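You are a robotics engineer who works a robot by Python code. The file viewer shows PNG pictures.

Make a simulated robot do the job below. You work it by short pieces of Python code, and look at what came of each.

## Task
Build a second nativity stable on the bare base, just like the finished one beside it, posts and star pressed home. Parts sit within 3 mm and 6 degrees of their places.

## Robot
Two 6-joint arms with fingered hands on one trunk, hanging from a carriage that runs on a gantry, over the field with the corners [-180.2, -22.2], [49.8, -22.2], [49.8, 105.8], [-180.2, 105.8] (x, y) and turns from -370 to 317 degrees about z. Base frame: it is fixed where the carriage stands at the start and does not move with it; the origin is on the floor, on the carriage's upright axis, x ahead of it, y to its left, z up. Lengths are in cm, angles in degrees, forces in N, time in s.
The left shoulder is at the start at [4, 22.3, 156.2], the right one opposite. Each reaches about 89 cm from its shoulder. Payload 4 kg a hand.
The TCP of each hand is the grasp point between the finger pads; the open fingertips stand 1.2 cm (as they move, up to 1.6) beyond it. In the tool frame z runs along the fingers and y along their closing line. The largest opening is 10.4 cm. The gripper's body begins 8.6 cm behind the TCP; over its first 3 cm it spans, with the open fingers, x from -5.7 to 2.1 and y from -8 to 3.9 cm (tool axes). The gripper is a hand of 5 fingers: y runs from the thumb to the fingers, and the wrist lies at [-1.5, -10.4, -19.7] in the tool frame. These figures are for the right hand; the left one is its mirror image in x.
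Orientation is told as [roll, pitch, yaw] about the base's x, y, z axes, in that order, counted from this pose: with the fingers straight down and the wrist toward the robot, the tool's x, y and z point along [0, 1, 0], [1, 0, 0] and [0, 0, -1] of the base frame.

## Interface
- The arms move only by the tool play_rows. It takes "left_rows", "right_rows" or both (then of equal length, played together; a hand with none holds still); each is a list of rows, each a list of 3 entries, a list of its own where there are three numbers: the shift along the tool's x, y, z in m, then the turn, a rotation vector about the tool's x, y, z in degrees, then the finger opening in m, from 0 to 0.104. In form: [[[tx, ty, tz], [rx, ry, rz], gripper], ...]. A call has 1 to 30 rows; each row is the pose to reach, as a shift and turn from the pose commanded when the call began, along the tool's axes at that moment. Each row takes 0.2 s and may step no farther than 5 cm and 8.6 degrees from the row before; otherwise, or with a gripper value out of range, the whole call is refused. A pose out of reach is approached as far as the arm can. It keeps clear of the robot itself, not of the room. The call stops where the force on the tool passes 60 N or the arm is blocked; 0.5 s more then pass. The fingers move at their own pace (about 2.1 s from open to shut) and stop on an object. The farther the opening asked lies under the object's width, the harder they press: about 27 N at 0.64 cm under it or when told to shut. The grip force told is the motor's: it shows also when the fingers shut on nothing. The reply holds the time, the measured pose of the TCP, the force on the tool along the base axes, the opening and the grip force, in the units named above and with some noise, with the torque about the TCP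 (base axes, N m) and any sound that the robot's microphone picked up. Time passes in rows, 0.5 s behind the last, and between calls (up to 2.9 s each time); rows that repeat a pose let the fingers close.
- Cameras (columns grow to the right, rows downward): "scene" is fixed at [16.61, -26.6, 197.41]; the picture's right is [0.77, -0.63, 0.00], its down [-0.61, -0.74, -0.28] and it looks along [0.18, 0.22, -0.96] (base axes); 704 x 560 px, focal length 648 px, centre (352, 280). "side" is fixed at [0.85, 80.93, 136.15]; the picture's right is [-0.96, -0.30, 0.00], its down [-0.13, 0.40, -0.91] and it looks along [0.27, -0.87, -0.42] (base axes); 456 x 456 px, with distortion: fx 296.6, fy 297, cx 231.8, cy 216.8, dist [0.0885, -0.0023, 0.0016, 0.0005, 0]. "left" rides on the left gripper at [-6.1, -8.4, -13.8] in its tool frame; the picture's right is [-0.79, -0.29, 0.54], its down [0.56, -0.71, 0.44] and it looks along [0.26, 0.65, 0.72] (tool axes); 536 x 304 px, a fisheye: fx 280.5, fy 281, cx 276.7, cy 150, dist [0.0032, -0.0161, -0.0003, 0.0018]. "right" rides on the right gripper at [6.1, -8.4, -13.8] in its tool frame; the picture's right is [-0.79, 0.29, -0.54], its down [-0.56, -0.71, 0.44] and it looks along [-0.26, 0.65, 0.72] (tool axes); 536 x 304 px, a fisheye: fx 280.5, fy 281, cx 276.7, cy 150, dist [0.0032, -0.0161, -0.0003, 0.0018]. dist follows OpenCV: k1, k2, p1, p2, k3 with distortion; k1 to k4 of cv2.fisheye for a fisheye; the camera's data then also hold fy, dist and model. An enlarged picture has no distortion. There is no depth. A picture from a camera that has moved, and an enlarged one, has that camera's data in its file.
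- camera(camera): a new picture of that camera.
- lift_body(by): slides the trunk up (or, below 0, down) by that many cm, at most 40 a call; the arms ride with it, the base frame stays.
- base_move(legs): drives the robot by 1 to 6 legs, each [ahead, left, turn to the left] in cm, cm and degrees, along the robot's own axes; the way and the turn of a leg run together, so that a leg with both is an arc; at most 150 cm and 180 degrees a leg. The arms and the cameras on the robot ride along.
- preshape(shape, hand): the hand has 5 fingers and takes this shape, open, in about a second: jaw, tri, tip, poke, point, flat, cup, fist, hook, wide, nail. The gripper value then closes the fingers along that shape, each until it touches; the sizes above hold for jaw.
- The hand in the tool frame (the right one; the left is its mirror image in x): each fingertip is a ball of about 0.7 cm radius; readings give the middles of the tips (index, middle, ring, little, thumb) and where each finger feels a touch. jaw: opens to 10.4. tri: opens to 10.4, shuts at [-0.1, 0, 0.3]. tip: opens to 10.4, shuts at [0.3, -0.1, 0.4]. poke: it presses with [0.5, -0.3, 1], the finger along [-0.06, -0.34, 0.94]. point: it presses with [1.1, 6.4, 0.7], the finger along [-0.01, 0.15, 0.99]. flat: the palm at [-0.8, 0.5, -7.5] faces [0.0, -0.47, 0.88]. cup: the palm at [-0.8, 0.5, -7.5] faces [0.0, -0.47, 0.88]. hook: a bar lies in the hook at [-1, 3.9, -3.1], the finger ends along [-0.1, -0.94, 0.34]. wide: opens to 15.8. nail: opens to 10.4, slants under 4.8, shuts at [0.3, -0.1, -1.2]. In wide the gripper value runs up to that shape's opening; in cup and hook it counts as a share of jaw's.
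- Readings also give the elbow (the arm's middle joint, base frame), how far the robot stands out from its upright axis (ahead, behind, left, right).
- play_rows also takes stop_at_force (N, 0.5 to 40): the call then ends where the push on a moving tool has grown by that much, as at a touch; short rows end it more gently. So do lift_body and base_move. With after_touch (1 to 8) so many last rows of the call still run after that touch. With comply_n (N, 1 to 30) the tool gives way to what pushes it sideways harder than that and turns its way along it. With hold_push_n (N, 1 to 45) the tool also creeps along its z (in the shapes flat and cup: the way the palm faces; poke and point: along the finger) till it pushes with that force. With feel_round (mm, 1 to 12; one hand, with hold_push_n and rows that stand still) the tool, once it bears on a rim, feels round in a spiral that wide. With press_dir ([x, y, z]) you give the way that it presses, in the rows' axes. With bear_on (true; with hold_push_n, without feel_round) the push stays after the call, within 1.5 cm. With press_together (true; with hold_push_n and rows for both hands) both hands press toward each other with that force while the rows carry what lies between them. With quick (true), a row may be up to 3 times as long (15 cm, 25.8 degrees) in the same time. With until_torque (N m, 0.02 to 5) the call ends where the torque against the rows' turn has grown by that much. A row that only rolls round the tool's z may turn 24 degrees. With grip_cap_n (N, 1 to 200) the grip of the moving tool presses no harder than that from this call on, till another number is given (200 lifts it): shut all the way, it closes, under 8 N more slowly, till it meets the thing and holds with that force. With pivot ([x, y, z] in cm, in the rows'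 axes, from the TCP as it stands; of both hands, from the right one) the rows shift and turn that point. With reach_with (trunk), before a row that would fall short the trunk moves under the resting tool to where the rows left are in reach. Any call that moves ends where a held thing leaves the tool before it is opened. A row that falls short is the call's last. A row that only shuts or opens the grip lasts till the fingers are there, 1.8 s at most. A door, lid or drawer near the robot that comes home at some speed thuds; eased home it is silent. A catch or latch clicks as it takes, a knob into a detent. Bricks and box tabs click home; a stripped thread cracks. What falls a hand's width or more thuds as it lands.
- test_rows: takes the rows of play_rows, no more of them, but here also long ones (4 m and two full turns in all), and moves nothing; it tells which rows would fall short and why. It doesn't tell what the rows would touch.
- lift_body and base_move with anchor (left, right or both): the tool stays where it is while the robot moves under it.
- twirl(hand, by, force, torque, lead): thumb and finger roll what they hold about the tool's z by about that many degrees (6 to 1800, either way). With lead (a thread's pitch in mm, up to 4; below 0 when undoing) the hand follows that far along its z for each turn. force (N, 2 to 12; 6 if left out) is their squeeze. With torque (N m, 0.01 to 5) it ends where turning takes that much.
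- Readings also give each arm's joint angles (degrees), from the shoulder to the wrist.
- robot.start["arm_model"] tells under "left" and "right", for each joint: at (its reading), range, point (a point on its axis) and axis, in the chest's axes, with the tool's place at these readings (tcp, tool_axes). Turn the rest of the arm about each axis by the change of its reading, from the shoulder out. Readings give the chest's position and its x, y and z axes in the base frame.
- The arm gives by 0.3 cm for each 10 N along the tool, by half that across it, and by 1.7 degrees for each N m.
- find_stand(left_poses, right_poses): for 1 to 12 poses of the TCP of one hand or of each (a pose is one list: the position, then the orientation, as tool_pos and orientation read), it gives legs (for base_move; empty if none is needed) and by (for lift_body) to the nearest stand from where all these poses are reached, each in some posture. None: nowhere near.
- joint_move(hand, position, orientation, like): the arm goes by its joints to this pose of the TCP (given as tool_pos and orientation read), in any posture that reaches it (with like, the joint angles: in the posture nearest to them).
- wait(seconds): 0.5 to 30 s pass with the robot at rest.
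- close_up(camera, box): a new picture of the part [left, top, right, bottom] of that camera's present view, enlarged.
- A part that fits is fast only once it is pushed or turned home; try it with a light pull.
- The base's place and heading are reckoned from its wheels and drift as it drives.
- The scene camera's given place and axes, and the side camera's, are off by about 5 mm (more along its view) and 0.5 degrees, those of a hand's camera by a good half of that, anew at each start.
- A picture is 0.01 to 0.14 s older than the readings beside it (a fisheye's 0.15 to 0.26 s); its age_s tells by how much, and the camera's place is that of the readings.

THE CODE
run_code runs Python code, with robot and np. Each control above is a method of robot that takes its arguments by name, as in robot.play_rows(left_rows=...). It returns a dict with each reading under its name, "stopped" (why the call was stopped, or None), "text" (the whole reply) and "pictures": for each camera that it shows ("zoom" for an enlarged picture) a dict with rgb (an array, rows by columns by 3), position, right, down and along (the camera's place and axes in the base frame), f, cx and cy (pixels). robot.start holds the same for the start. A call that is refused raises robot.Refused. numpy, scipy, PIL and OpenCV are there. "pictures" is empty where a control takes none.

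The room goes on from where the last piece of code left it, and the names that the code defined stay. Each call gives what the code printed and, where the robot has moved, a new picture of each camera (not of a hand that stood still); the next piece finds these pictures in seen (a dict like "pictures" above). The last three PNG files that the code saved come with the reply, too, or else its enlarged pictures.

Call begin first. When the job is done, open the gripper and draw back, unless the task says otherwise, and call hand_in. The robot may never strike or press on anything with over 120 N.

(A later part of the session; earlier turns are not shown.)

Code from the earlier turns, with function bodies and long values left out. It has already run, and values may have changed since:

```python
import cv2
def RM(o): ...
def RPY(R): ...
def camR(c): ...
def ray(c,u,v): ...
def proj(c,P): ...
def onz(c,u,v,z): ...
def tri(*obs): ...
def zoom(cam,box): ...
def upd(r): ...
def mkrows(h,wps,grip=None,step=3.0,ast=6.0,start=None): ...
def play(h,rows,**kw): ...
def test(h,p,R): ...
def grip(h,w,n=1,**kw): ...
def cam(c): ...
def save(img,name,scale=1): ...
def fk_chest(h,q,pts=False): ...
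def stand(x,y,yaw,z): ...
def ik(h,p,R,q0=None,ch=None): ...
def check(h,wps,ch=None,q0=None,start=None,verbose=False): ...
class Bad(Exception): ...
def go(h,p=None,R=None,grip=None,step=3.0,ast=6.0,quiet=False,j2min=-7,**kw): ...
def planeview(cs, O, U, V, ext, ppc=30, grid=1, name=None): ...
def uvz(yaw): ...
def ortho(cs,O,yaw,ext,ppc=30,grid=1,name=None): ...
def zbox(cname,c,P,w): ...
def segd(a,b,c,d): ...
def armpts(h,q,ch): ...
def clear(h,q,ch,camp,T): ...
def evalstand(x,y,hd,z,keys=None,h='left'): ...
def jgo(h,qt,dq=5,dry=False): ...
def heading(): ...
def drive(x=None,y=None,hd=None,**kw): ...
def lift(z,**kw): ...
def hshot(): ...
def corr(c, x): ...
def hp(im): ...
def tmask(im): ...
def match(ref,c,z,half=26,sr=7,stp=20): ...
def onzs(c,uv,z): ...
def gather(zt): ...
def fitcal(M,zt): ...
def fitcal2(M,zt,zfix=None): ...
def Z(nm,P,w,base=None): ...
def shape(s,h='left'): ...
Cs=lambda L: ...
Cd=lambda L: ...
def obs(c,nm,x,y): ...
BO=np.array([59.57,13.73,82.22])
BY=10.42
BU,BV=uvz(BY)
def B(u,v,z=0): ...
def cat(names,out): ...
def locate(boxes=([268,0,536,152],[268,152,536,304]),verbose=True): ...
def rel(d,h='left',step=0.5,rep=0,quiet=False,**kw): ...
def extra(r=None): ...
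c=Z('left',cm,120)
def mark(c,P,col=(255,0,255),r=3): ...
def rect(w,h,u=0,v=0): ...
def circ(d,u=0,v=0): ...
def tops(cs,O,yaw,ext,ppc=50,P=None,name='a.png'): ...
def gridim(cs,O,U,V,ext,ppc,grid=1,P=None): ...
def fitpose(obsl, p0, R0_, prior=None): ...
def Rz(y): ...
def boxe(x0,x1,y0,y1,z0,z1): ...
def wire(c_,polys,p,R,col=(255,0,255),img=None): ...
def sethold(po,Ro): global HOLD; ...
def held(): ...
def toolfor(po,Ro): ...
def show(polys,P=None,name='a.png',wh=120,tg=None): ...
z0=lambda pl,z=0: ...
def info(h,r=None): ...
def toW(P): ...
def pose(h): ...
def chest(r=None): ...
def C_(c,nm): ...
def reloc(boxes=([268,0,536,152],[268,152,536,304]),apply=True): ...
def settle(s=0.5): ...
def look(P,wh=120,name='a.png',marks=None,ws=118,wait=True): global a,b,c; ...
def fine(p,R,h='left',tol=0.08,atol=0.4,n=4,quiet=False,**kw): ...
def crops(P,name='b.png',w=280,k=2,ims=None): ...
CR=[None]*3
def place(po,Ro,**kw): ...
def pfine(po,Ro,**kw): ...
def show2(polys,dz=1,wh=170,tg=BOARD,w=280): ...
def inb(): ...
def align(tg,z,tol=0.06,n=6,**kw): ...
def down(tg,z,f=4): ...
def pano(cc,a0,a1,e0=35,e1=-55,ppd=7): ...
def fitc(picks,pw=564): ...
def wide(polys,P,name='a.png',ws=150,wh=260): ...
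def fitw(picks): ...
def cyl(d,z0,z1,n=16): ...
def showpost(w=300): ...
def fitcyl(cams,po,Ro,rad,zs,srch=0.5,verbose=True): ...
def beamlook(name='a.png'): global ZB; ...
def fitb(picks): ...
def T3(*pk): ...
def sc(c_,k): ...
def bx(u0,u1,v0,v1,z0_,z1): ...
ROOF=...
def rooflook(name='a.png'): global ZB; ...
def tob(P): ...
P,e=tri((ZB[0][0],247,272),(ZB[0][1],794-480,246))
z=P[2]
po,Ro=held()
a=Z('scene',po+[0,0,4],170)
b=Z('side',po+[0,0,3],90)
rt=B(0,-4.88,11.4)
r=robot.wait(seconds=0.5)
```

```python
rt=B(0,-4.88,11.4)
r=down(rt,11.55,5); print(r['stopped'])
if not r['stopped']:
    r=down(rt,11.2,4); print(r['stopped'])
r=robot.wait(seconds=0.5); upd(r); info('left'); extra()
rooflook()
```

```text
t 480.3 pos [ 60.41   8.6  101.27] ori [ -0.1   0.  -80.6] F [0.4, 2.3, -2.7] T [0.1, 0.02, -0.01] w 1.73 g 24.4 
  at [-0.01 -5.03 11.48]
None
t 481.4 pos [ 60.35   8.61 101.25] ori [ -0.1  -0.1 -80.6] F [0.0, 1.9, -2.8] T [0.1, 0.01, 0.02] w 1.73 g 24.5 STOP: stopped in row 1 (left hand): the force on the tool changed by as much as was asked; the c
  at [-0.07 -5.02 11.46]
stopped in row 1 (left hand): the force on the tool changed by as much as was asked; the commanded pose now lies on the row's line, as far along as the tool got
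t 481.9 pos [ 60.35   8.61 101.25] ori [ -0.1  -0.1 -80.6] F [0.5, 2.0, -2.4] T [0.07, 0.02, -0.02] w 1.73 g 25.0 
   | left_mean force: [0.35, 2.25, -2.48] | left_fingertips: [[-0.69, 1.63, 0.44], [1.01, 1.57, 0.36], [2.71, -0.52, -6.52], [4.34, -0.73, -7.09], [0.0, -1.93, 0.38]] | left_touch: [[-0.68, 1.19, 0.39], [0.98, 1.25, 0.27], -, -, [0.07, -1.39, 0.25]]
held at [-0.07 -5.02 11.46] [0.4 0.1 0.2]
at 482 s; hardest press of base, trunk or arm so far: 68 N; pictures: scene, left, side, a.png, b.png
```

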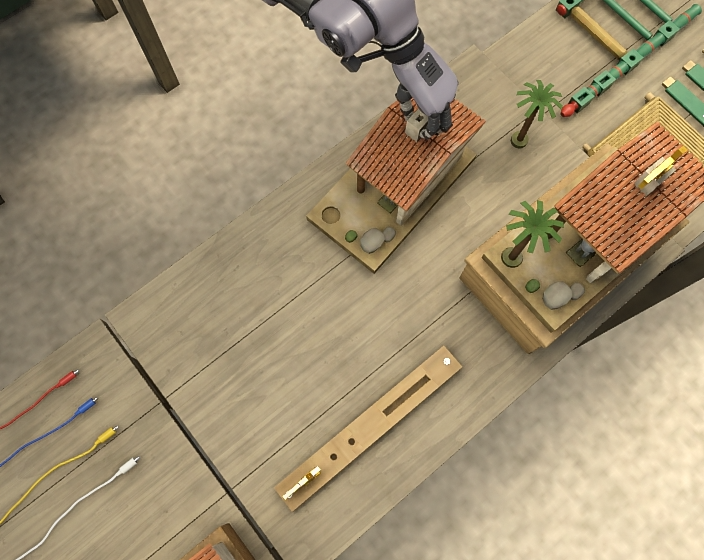

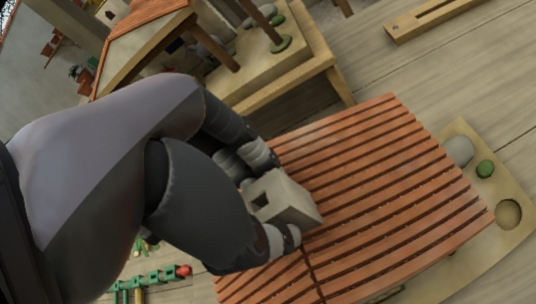

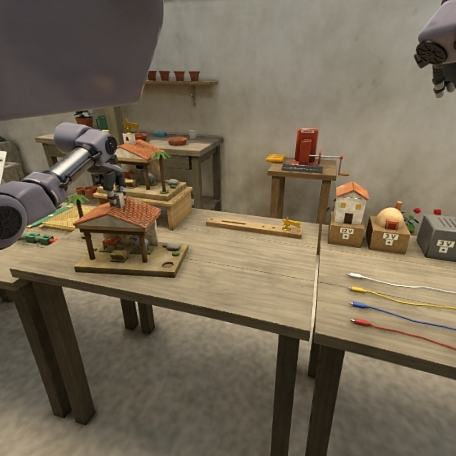

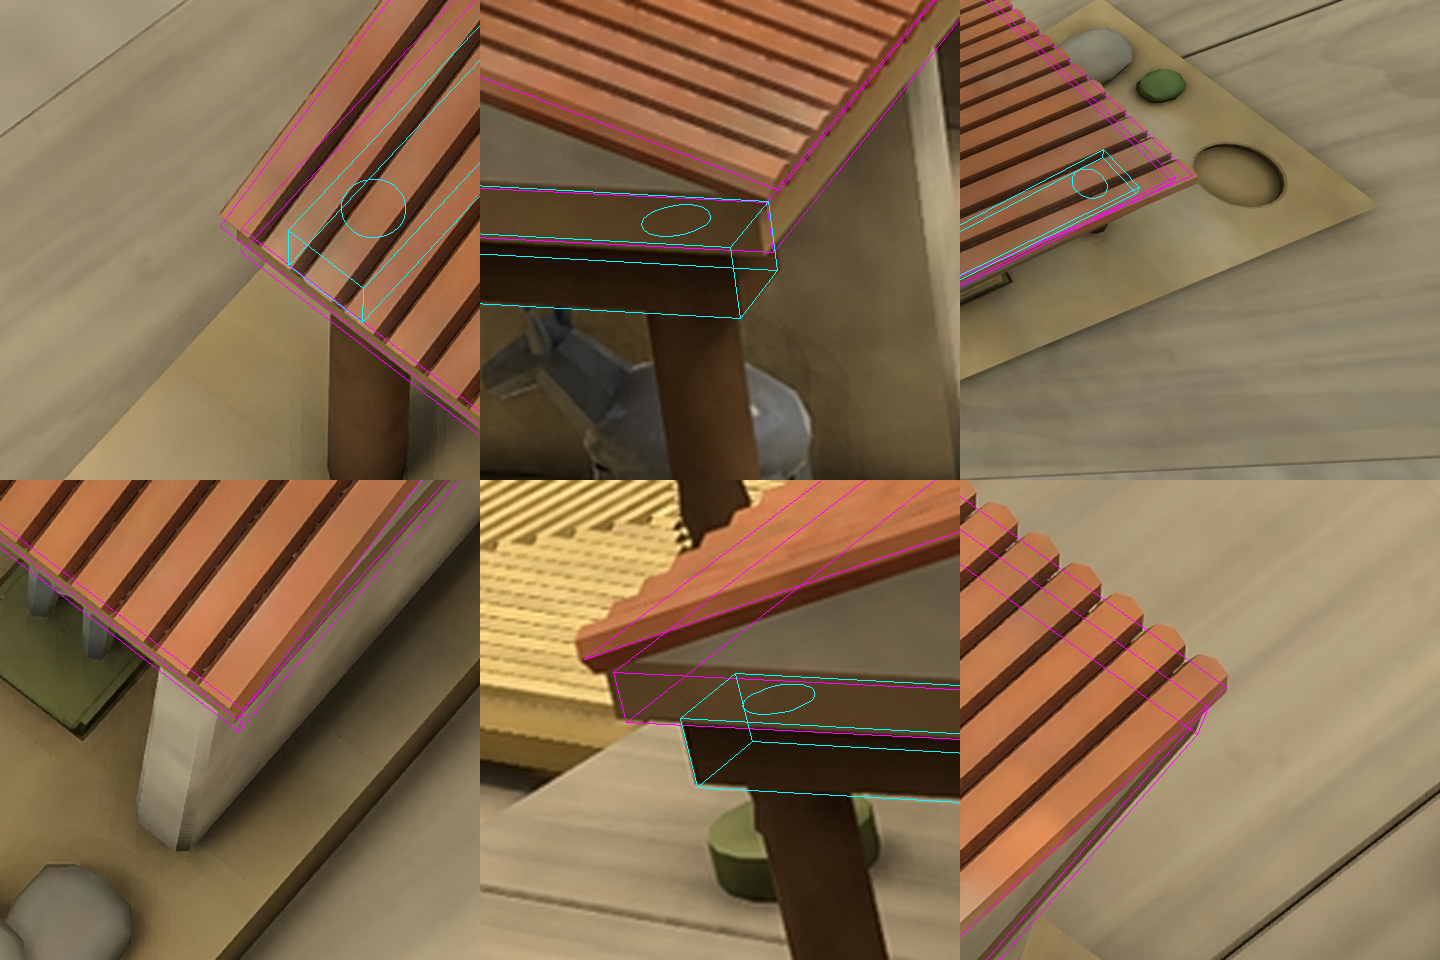

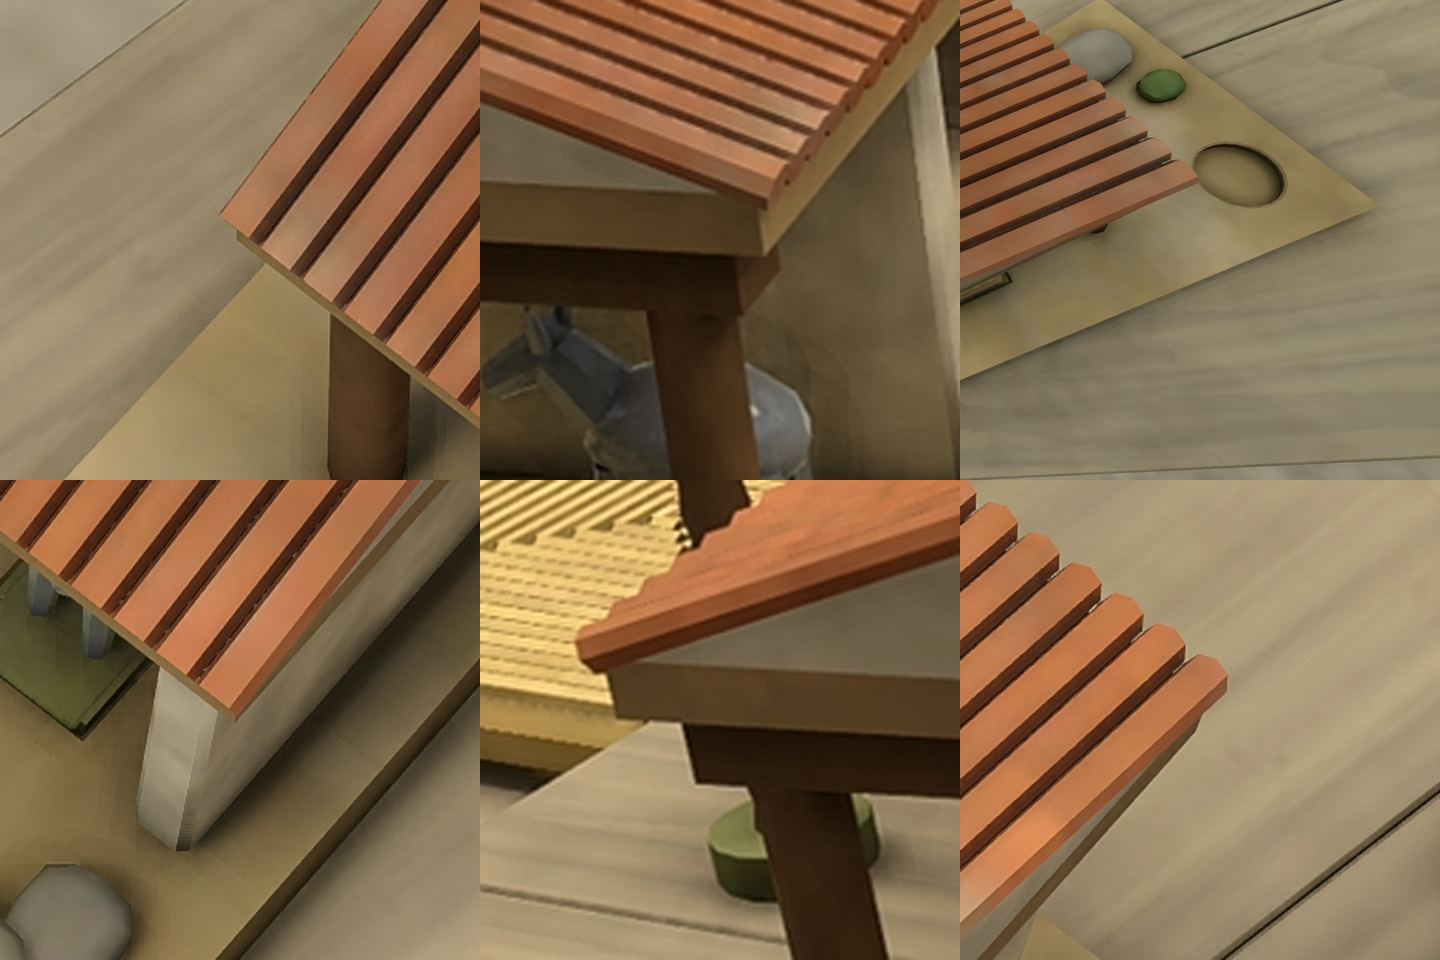

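```python
rel(BV*0.12+np.array([0,0,-0.15]),step=5,rep=2); extra()
print(inb().round(2))
grip('left',4.6,n=2); extra()
rel([0,0,4],step=1.0,stop_at_force=4)
go('left',pose('left')[0]+np.array([-6,6,7.]))
settle()
po,Ro=B(0,-4.88,11.4),Rz(BY)
a=Z('scene',po+[0,0,4],170); b=Z('side',po+[0,0,1],90)
cat([wire(sc(a,1.4),ROOF,po,Ro),wire(sc(b,1.7),ROOF,po,Ro)],'a.png')
cat([sc(a,1.4)['rgb'],sc(b,1.7)['rgb']],'b.png')
```

```text
t 483.0 pos [ 60.35   8.59 101.22] ori [ -0.   -0.1 -80.6] F [0.9, 4.1, 2.2] T [0.04, -0.02, 0.0] w 1.73 g 25.2 
   | left_mean force: [-0.29, 3.94, 1.59] | left_fingertips: [[-0.69, 1.63, 0.44], [1.01, 1.57, 0.36], [2.71, -0.52, -6.52], [4.34, -0.73, -7.09], [0.0, -1.93, 0.38]] | left_touch: [[-0.72, 1.22, 0.4], [1.03, 1.19, 0.26], -, -, [0.03, -1.35, 0.22]]
[-0.06 -5.04 11.43]
t 486.4 pos [ 60.41   8.76 101.3 ] ori [ -0.1  -0.2 -80.6] F [-0.3, -0.6, 0.0] T [-0.01, 0.01, -0.02] w 4.53 g 0.0 
   | left_mean force: [0.13, 0.48, -0.58] | left_fingertips: [[-0.76, 2.97, 0.39], [0.94, 2.94, 0.33], [2.58, -0.7, -5.55], [4.28, -0.93, -6.25], [-0.04, -3.05, 0.32]]
t 488.4 pos [ 60.35   8.93 105.15] ori [ -0.1  -0.2 -80.6] F [0.6, -0.4, -0.4] T [-0.01, -0.01, -0.01] w 4.53 g 0.1 
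Traceback (most recent call last):
  File "code112", line 5, in <module>
    go('left',pose('left')[0]+np.array([-6,6,7.]))
    ~~^^^^^^^^^^^^^^^^^^^^^^^^^^^^^^^^^^^^^^^^^^^^
  File "code6", line 20, in go
    if e>0.1 or Q[1:,1].min()<min(j2min,Q[0,1]-0.3): raise Bad(f'model: err {e} q {Q.round(0)}')
                                                     ^^^^^^^^^^^^^^^^^^^^^^^^^^^^^^^^^^^^^^^^^^^
Bad: model: err 6.413682986431644e-10 q [[  8.   0.   0. 106.  -5. -77.   7.]
 [  6.  -7.   0. 116. -10. -85.   4.]
 [  5. -17.   0. 124. -19. -91.  -3.]]
at 488 s; hardest press of base, trunk or arm so far: 68 N; pictures: scene, left, side
```

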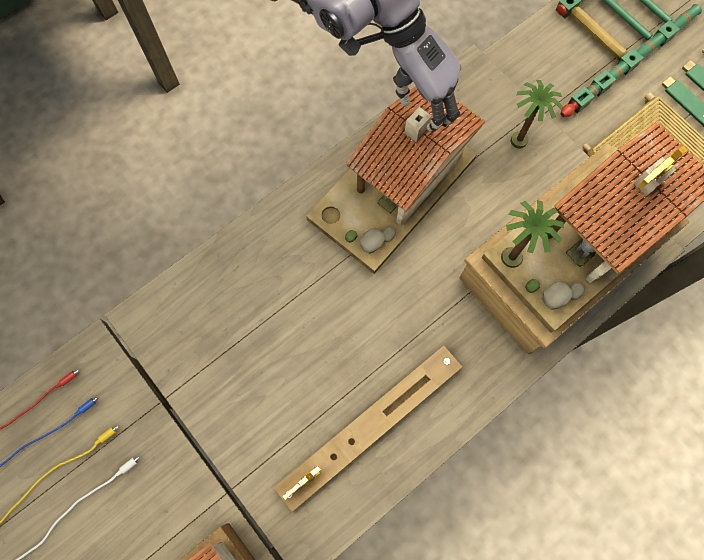

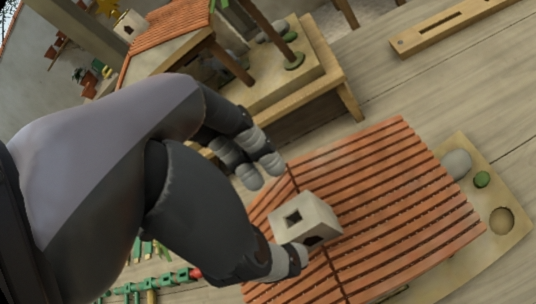

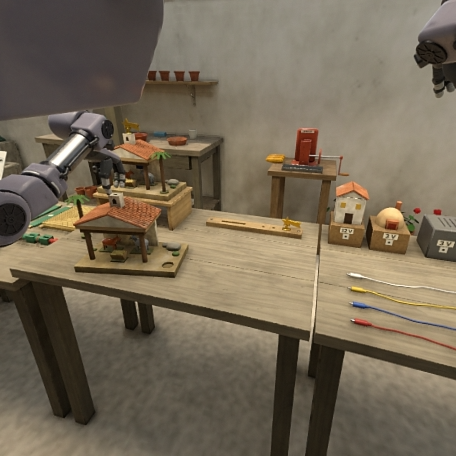

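```python
po,Ro=B(0,-4.88,11.4),Rz(BY)
look(po+[0,0,9.13],120,name=None)
crops(po+[0,0,9.13],'a.png',ims=[wire(k,ROOF,po,Ro) for k in(a,b,c)])
crops(po+[0,0,9.13],'b.png')
go('left',pose('left')[0]+np.array([1,0,8.]))
settle()
a2=Z('scene',po+[0,0,4],170); b2=Z('side',po+[0,0,1],90)
cat([wire(sc(a2,1.4),ROOF,po,Ro),wire(sc(b2,1.7),ROOF,po,Ro)],'c.png')
```

```text
t 490.0 pos [ 61.26   8.85 113.21] ori [ -0.1  -0.2 -80.6] F [-0.2, 0.1, 0.4] T [0.04, -0.01, 0.02] w 4.53 g 0.0
at 490 s; hardest press of base, trunk or arm so far: 68 N; pictures: scene, left, side, a.png, b.png, c.png
```

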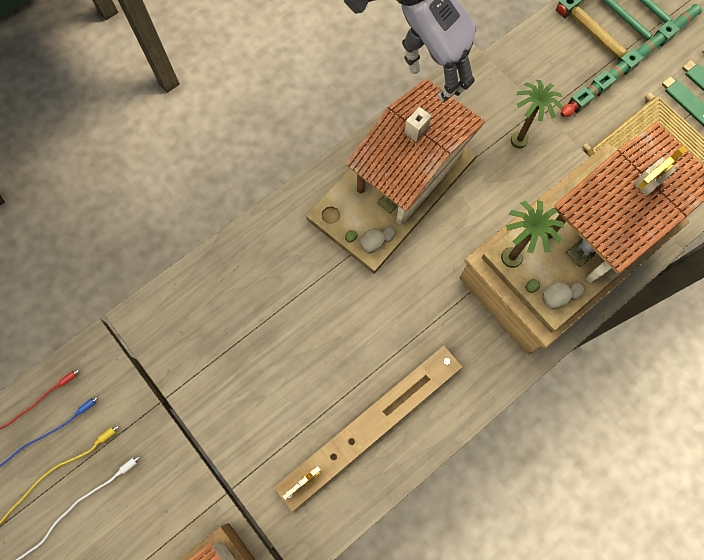

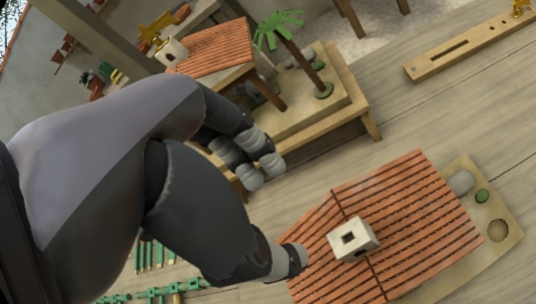

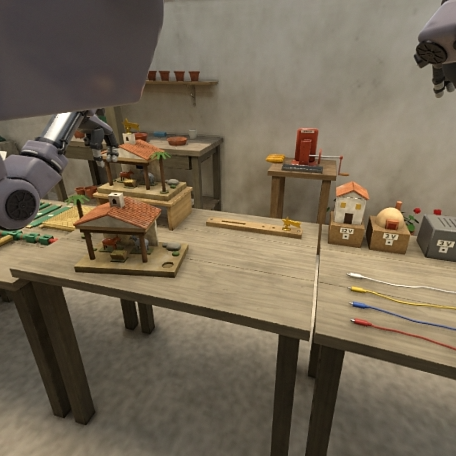

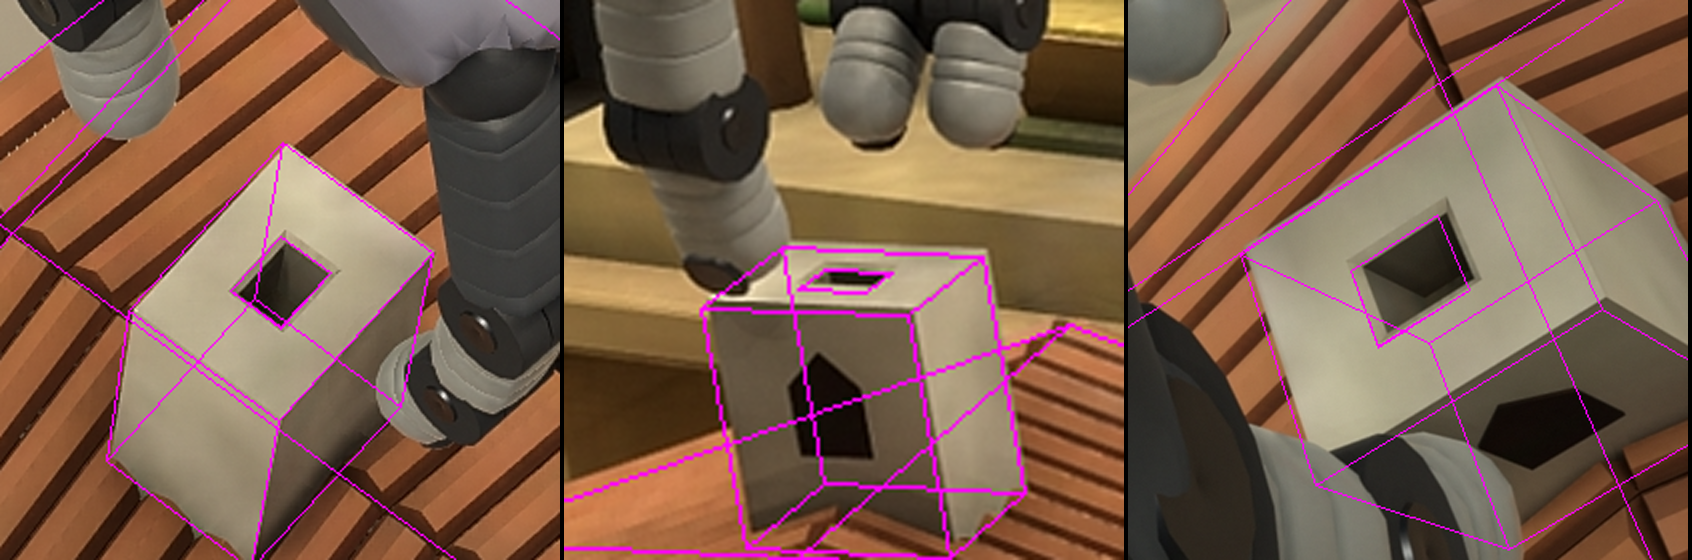

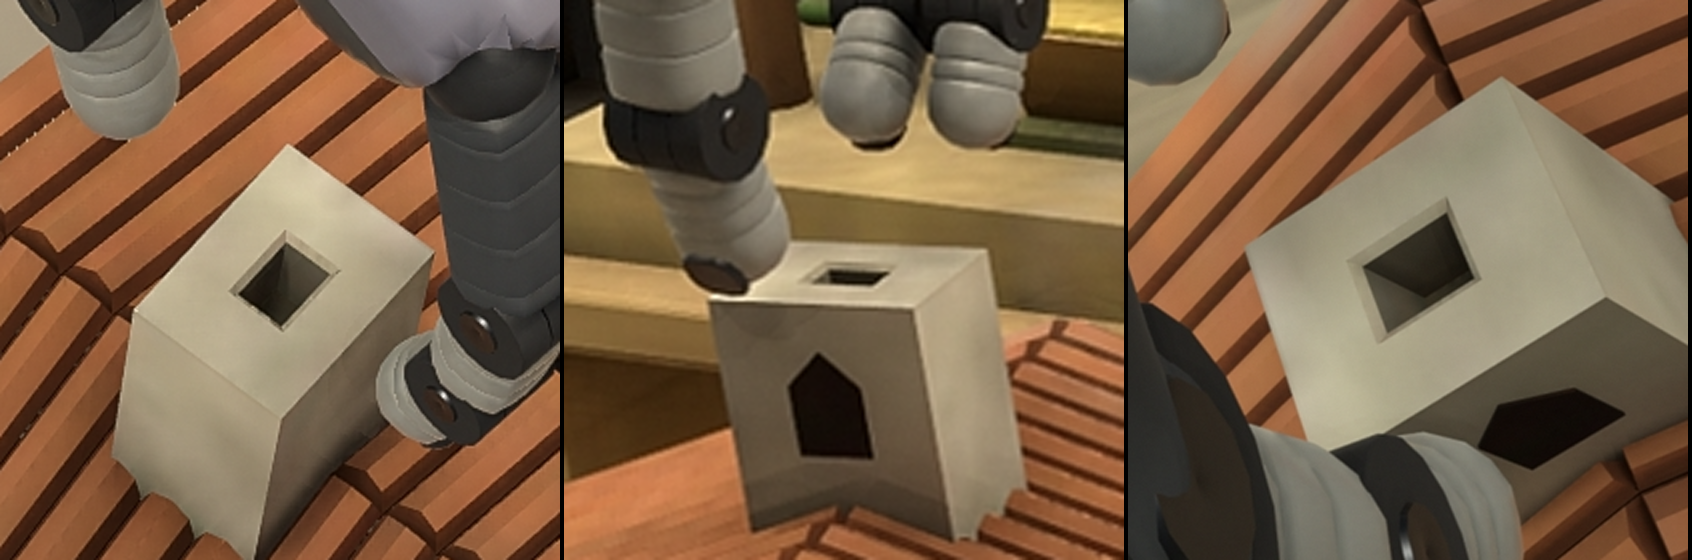

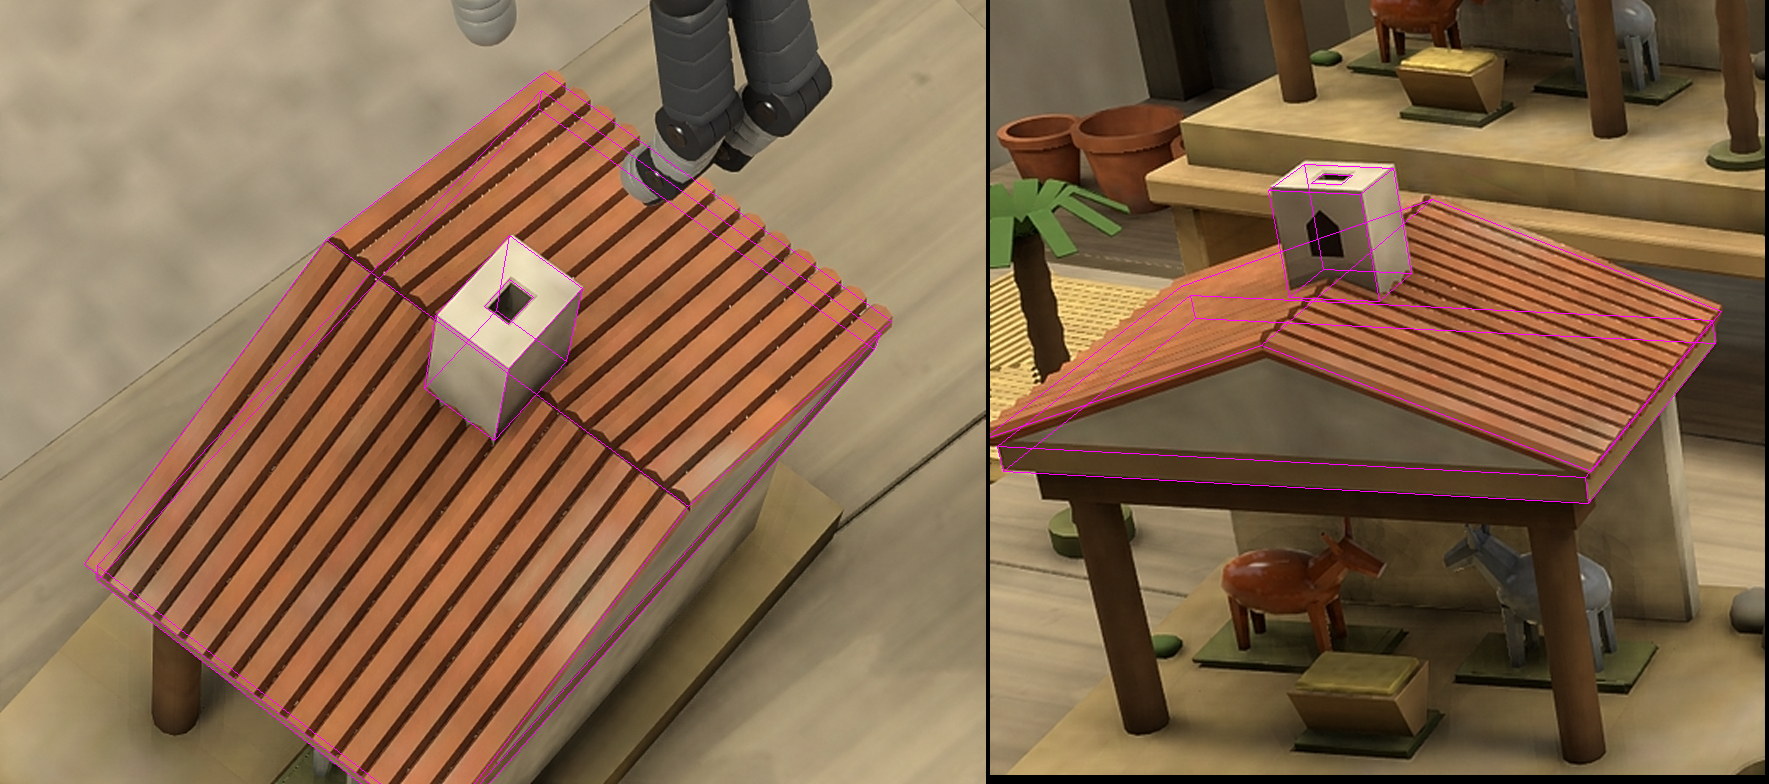

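```python
SK,e=tri((CR[0],286,279),(CR[1],847,273),(CR[2],1414,269)); print(SK.round(2),tob(SK),e)
for (u,v) in[(1347,259),(1447,198),(1480,279),(1381,342),(1363,266),(1448,213),(1474,277),(1387,333)]: print(tob(onz(CR[2],u,v,SK[2])))
sa=Z('scene',np.array([9.3,-23.2,85]),118); sb=Z('side',np.array([9.3,-23.2,85]),76)
def sub(cc,P,ww,out):
    u,v=proj(cc,P)[0]; H_,W_=cc['rgb'].shape[:2]; x=int(np.clip(u-ww/2,0,W_-ww)); y=int(np.clip(v-ww/2,0,H_-ww)); s=out/ww
    d=dict(cc); d['rgb']=cv2.resize(np.ascontiguousarray(cc['rgb'][y:y+ww,x:x+ww]),(out,out),interpolation=cv2.INTER_CUBIC)
    d['f']=cc['f']*s; d['cx']=(cc['cx']-x+.5)*s-.5; d['cy']=(cc['cy']-y+.5)*s-.5; return d
SA=sub(sa,np.array([9.3,-23.2,85]),380,800); SB=sub(sb,np.array([9.3,-23.2,85]),190,800)
cat([SA['rgb'],SB['rgb']],'a.png')
planeview([sb],[10.8,-22.8,82.2],[1,0,0],[0,0,1],(-7,4,-1,7),ppc=80,name='b.png')
ortho([sa],[10.8,-23.2,85.5],0,(-7,4,-3,3),ppc=80,name='c.png')
```

```text
[ 60.4    8.88 102.89] [-0.06 -4.92 20.67] [0.06 0.03 0.09]
[ 0.49 -5.39 20.67]
[-0.77 -5.35 20.67]
[-0.76 -4.41 20.67]
[ 0.46 -4.4  20.67]
[ 0.35 -5.22 20.67]
[-0.72 -5.2  20.67]
[-0.71 -4.46 20.67]
[ 0.36 -4.45 20.67]
at 490 s; hardest press of base, trunk or arm so far: 68 N; pictures: a.png, b.png, c.png
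```

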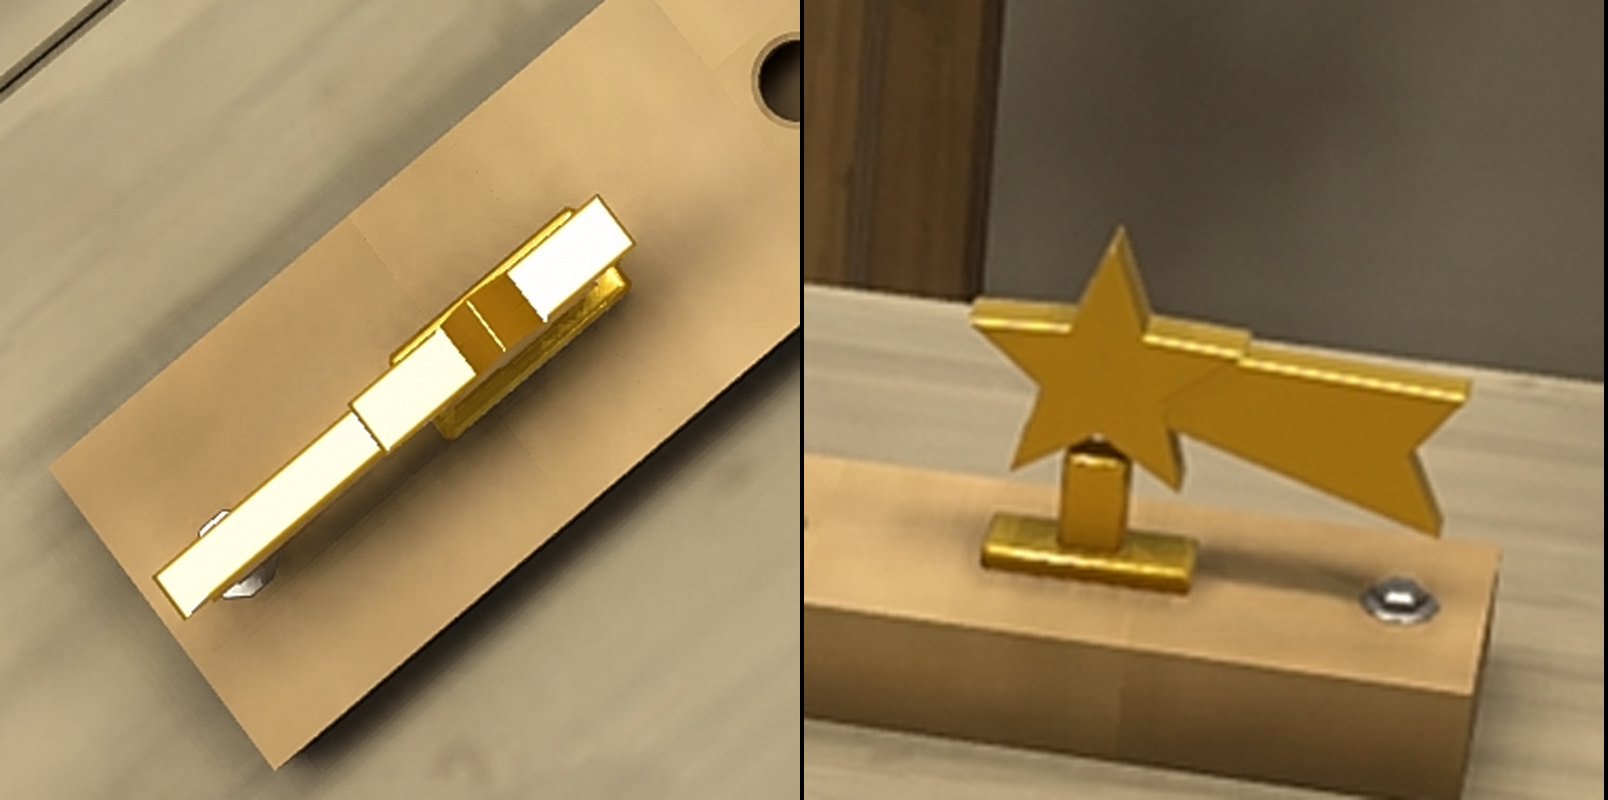

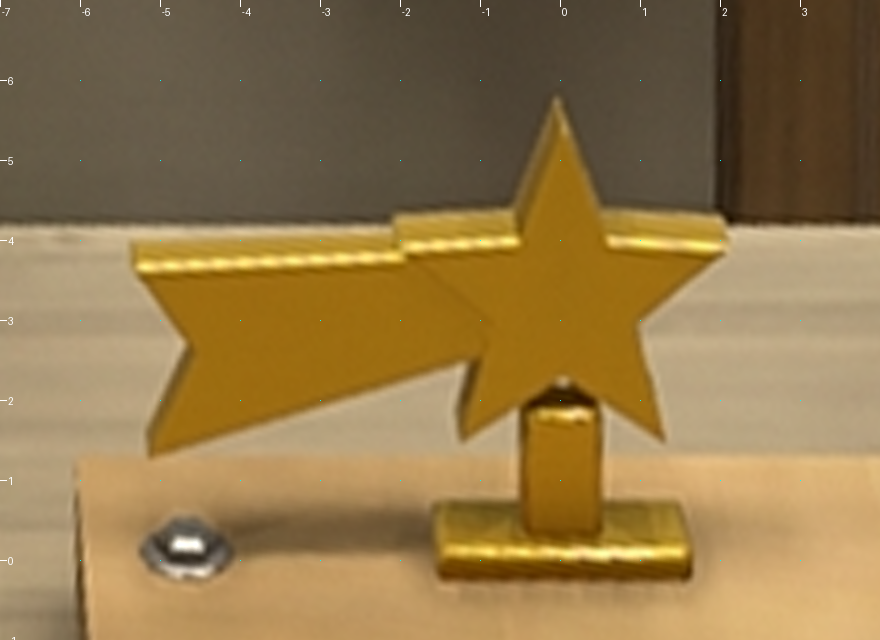

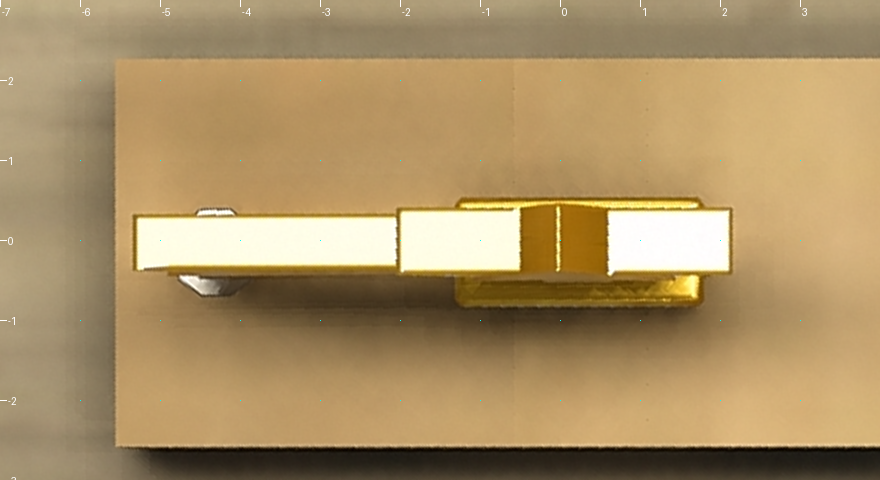

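```python
def star_pts(R=2.2,r=0.95,zc=3.25):
    return [((R if i%2==0 else r)*np.sin(np.radians(36*i)),zc+(R if i%2==0 else r)*np.cos(np.radians(36*i))) for i in range(11)]
STAR=[[(x,s*0.4,z) for x,z in star_pts()] for s in(-1,1)]+[[(x,s*0.35,z) for x,z in[(-1.9,3.8),(-5.3,3.62),(-4.65,2.7),(-5.1,1.3),(-1.0,2.5)]] for s in(-1,1)]+bx(-1.57,1.57,-.65,.65,0,0.45)+bx(-.5,.5,-.35,.35,0.45,2.0)
SP=np.array([10.86,-23.2,82.2])
drive(5,46); drive(-18,29)
go('left',[10.8,-23.3,100],[0,0,-90])
go('left',[10.8,-23.3,91.5],[0,0,-90])
grip('left',3.2,n=1)
look(SP+[-1,0,3],130,name=None)
crops(SP+[-1,0,3],'a.png',w=380,k=1,ims=[wire(k,STAR,SP,Rz(0)) for k in(a,b,c)])
cat([wire(sc(c,1.5),STAR,SP,Rz(0)),sc(c,1.5)['rgb']],'b.png')
```

```text
drive [5.26, 45.98, -88.8] [4.71, 46.12, 148.01] -88.92 [35.16, -5.06, 113.14] [-0.1, -0.2, -81.0] None
drive [-17.21, 29.13, -89.0] [-17.37, 29.23, 147.97] -88.92 [13.12, -21.92, 113.14] [-0.1, -0.2, -81.0] None
t 495.9 pos [ 10.77 -23.44 100.25] ori [  0.1   0.  -90.1] F [0.1, 0.0, -0.1] T [0.05, -0.05, -0.03] w 4.53 g 0.1 
t 497.0 pos [ 10.77 -23.39  91.21] ori [  0.1   0.  -90.1] F [-0.8, 0.1, 0.5] T [-0.01, 0.01, 0.03] w 4.53 g 0.0 
t 498.1 pos [ 10.77 -23.33  91.24] ori [  0.2  -0.1 -90.1] F [-0.3, -0.8, -0.7] T [-0.01, 0.01, 0.03] w 3.14 g 0.0
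at 499 s; hardest press of base, trunk or arm so far: 68 N; pictures: scene, right, left, side, a.png, b.png
```

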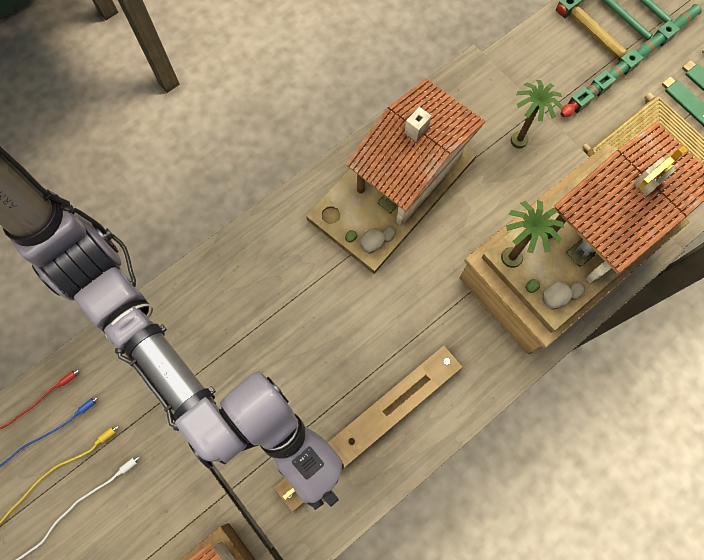

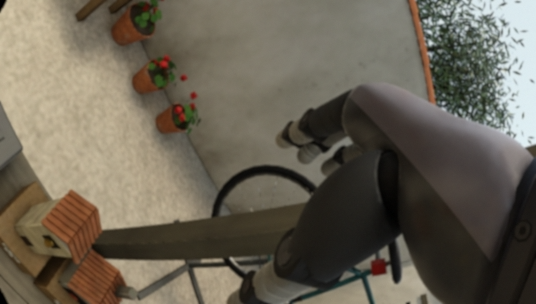

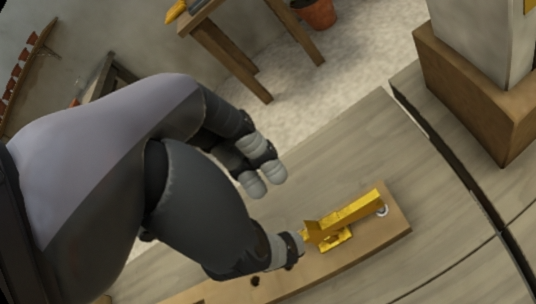

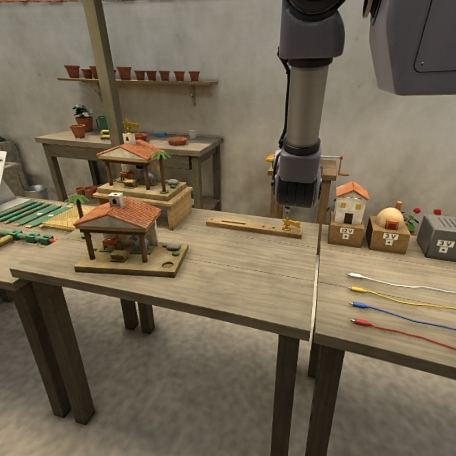

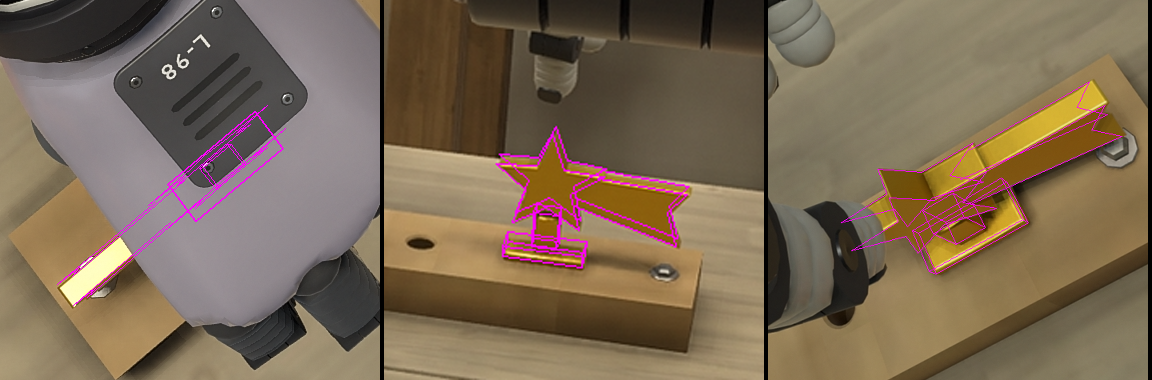

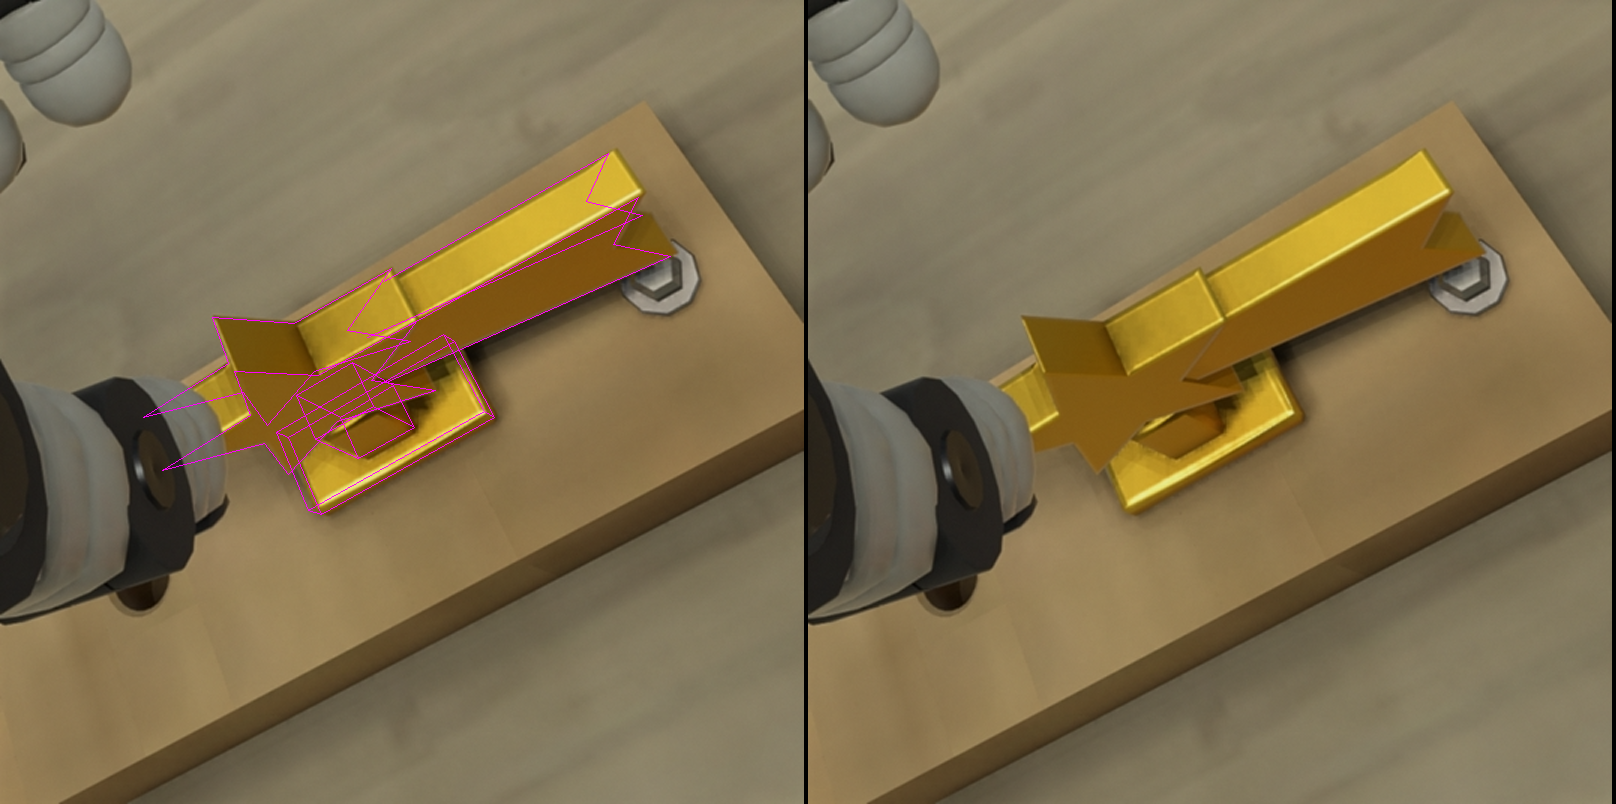

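```python
Rg=RM([0,0,-90]); pg=np.array([10.68,-23.38,85.98])
r=go('left',pg+[0,0,1.2],Rg,step=1.0,stop_at_force=4); print(r['stopped'])
fine(pg,Rg,tol=0.1,n=5,stop_at_force=4)
grip('left',0,n=2,grip_cap_n=22); extra()
look(SP+[-1,0,3],130,name=None)
crops(SP+[-1,0,3],'a.png',w=380,k=1,ims=[wire(k,STAR,SP,Rz(0)) for k in(a,b,c)])
cat([wire(sc(c,1.5),STAR,SP,Rz(0)),sc(c,1.5)['rgb']],'b.png')
```

```text
t 500.6 pos [ 10.71 -23.32  87.11] ori [ -0.2   0.4 -90.2] F [0.7, -0.6, 0.5] T [0.01, -0.03, -0.01] w 3.09 g 0.0 
None
t 503.2 pos [ 10.69 -23.46  85.97] ori [ -0.   -0.2 -89.8] F [0.6, 0.3, -1.3] T [0.0, 0.02, 0.01] w 3.09 g 0.0 
t 505.3 pos [ 10.69 -23.48  85.98] ori [  0.   -0.3 -89.8] F [-1.0, -1.3, -0.2] T [0.01, -0.01, -0.01] w 0.31 g 22.2 
   | left_mean force: [-0.2, 0.1, 0.1] | left_fingertips: [[-0.58, 0.89, 0.46], [1.0, 0.84, 0.41], [2.62, -0.73, -6.16], [4.21, -0.96, -6.69], [-0.02, -0.88, 0.33]] | left_touch: [[-0.76, 0.5, 0.4], [0.94, 0.44, 0.27], -, -, [-0.04, -0.33, 0.23]]
at 506 s; hardest press of base, trunk or arm so far: 68 N; pictures: scene, left, side, a.png, b.png
```

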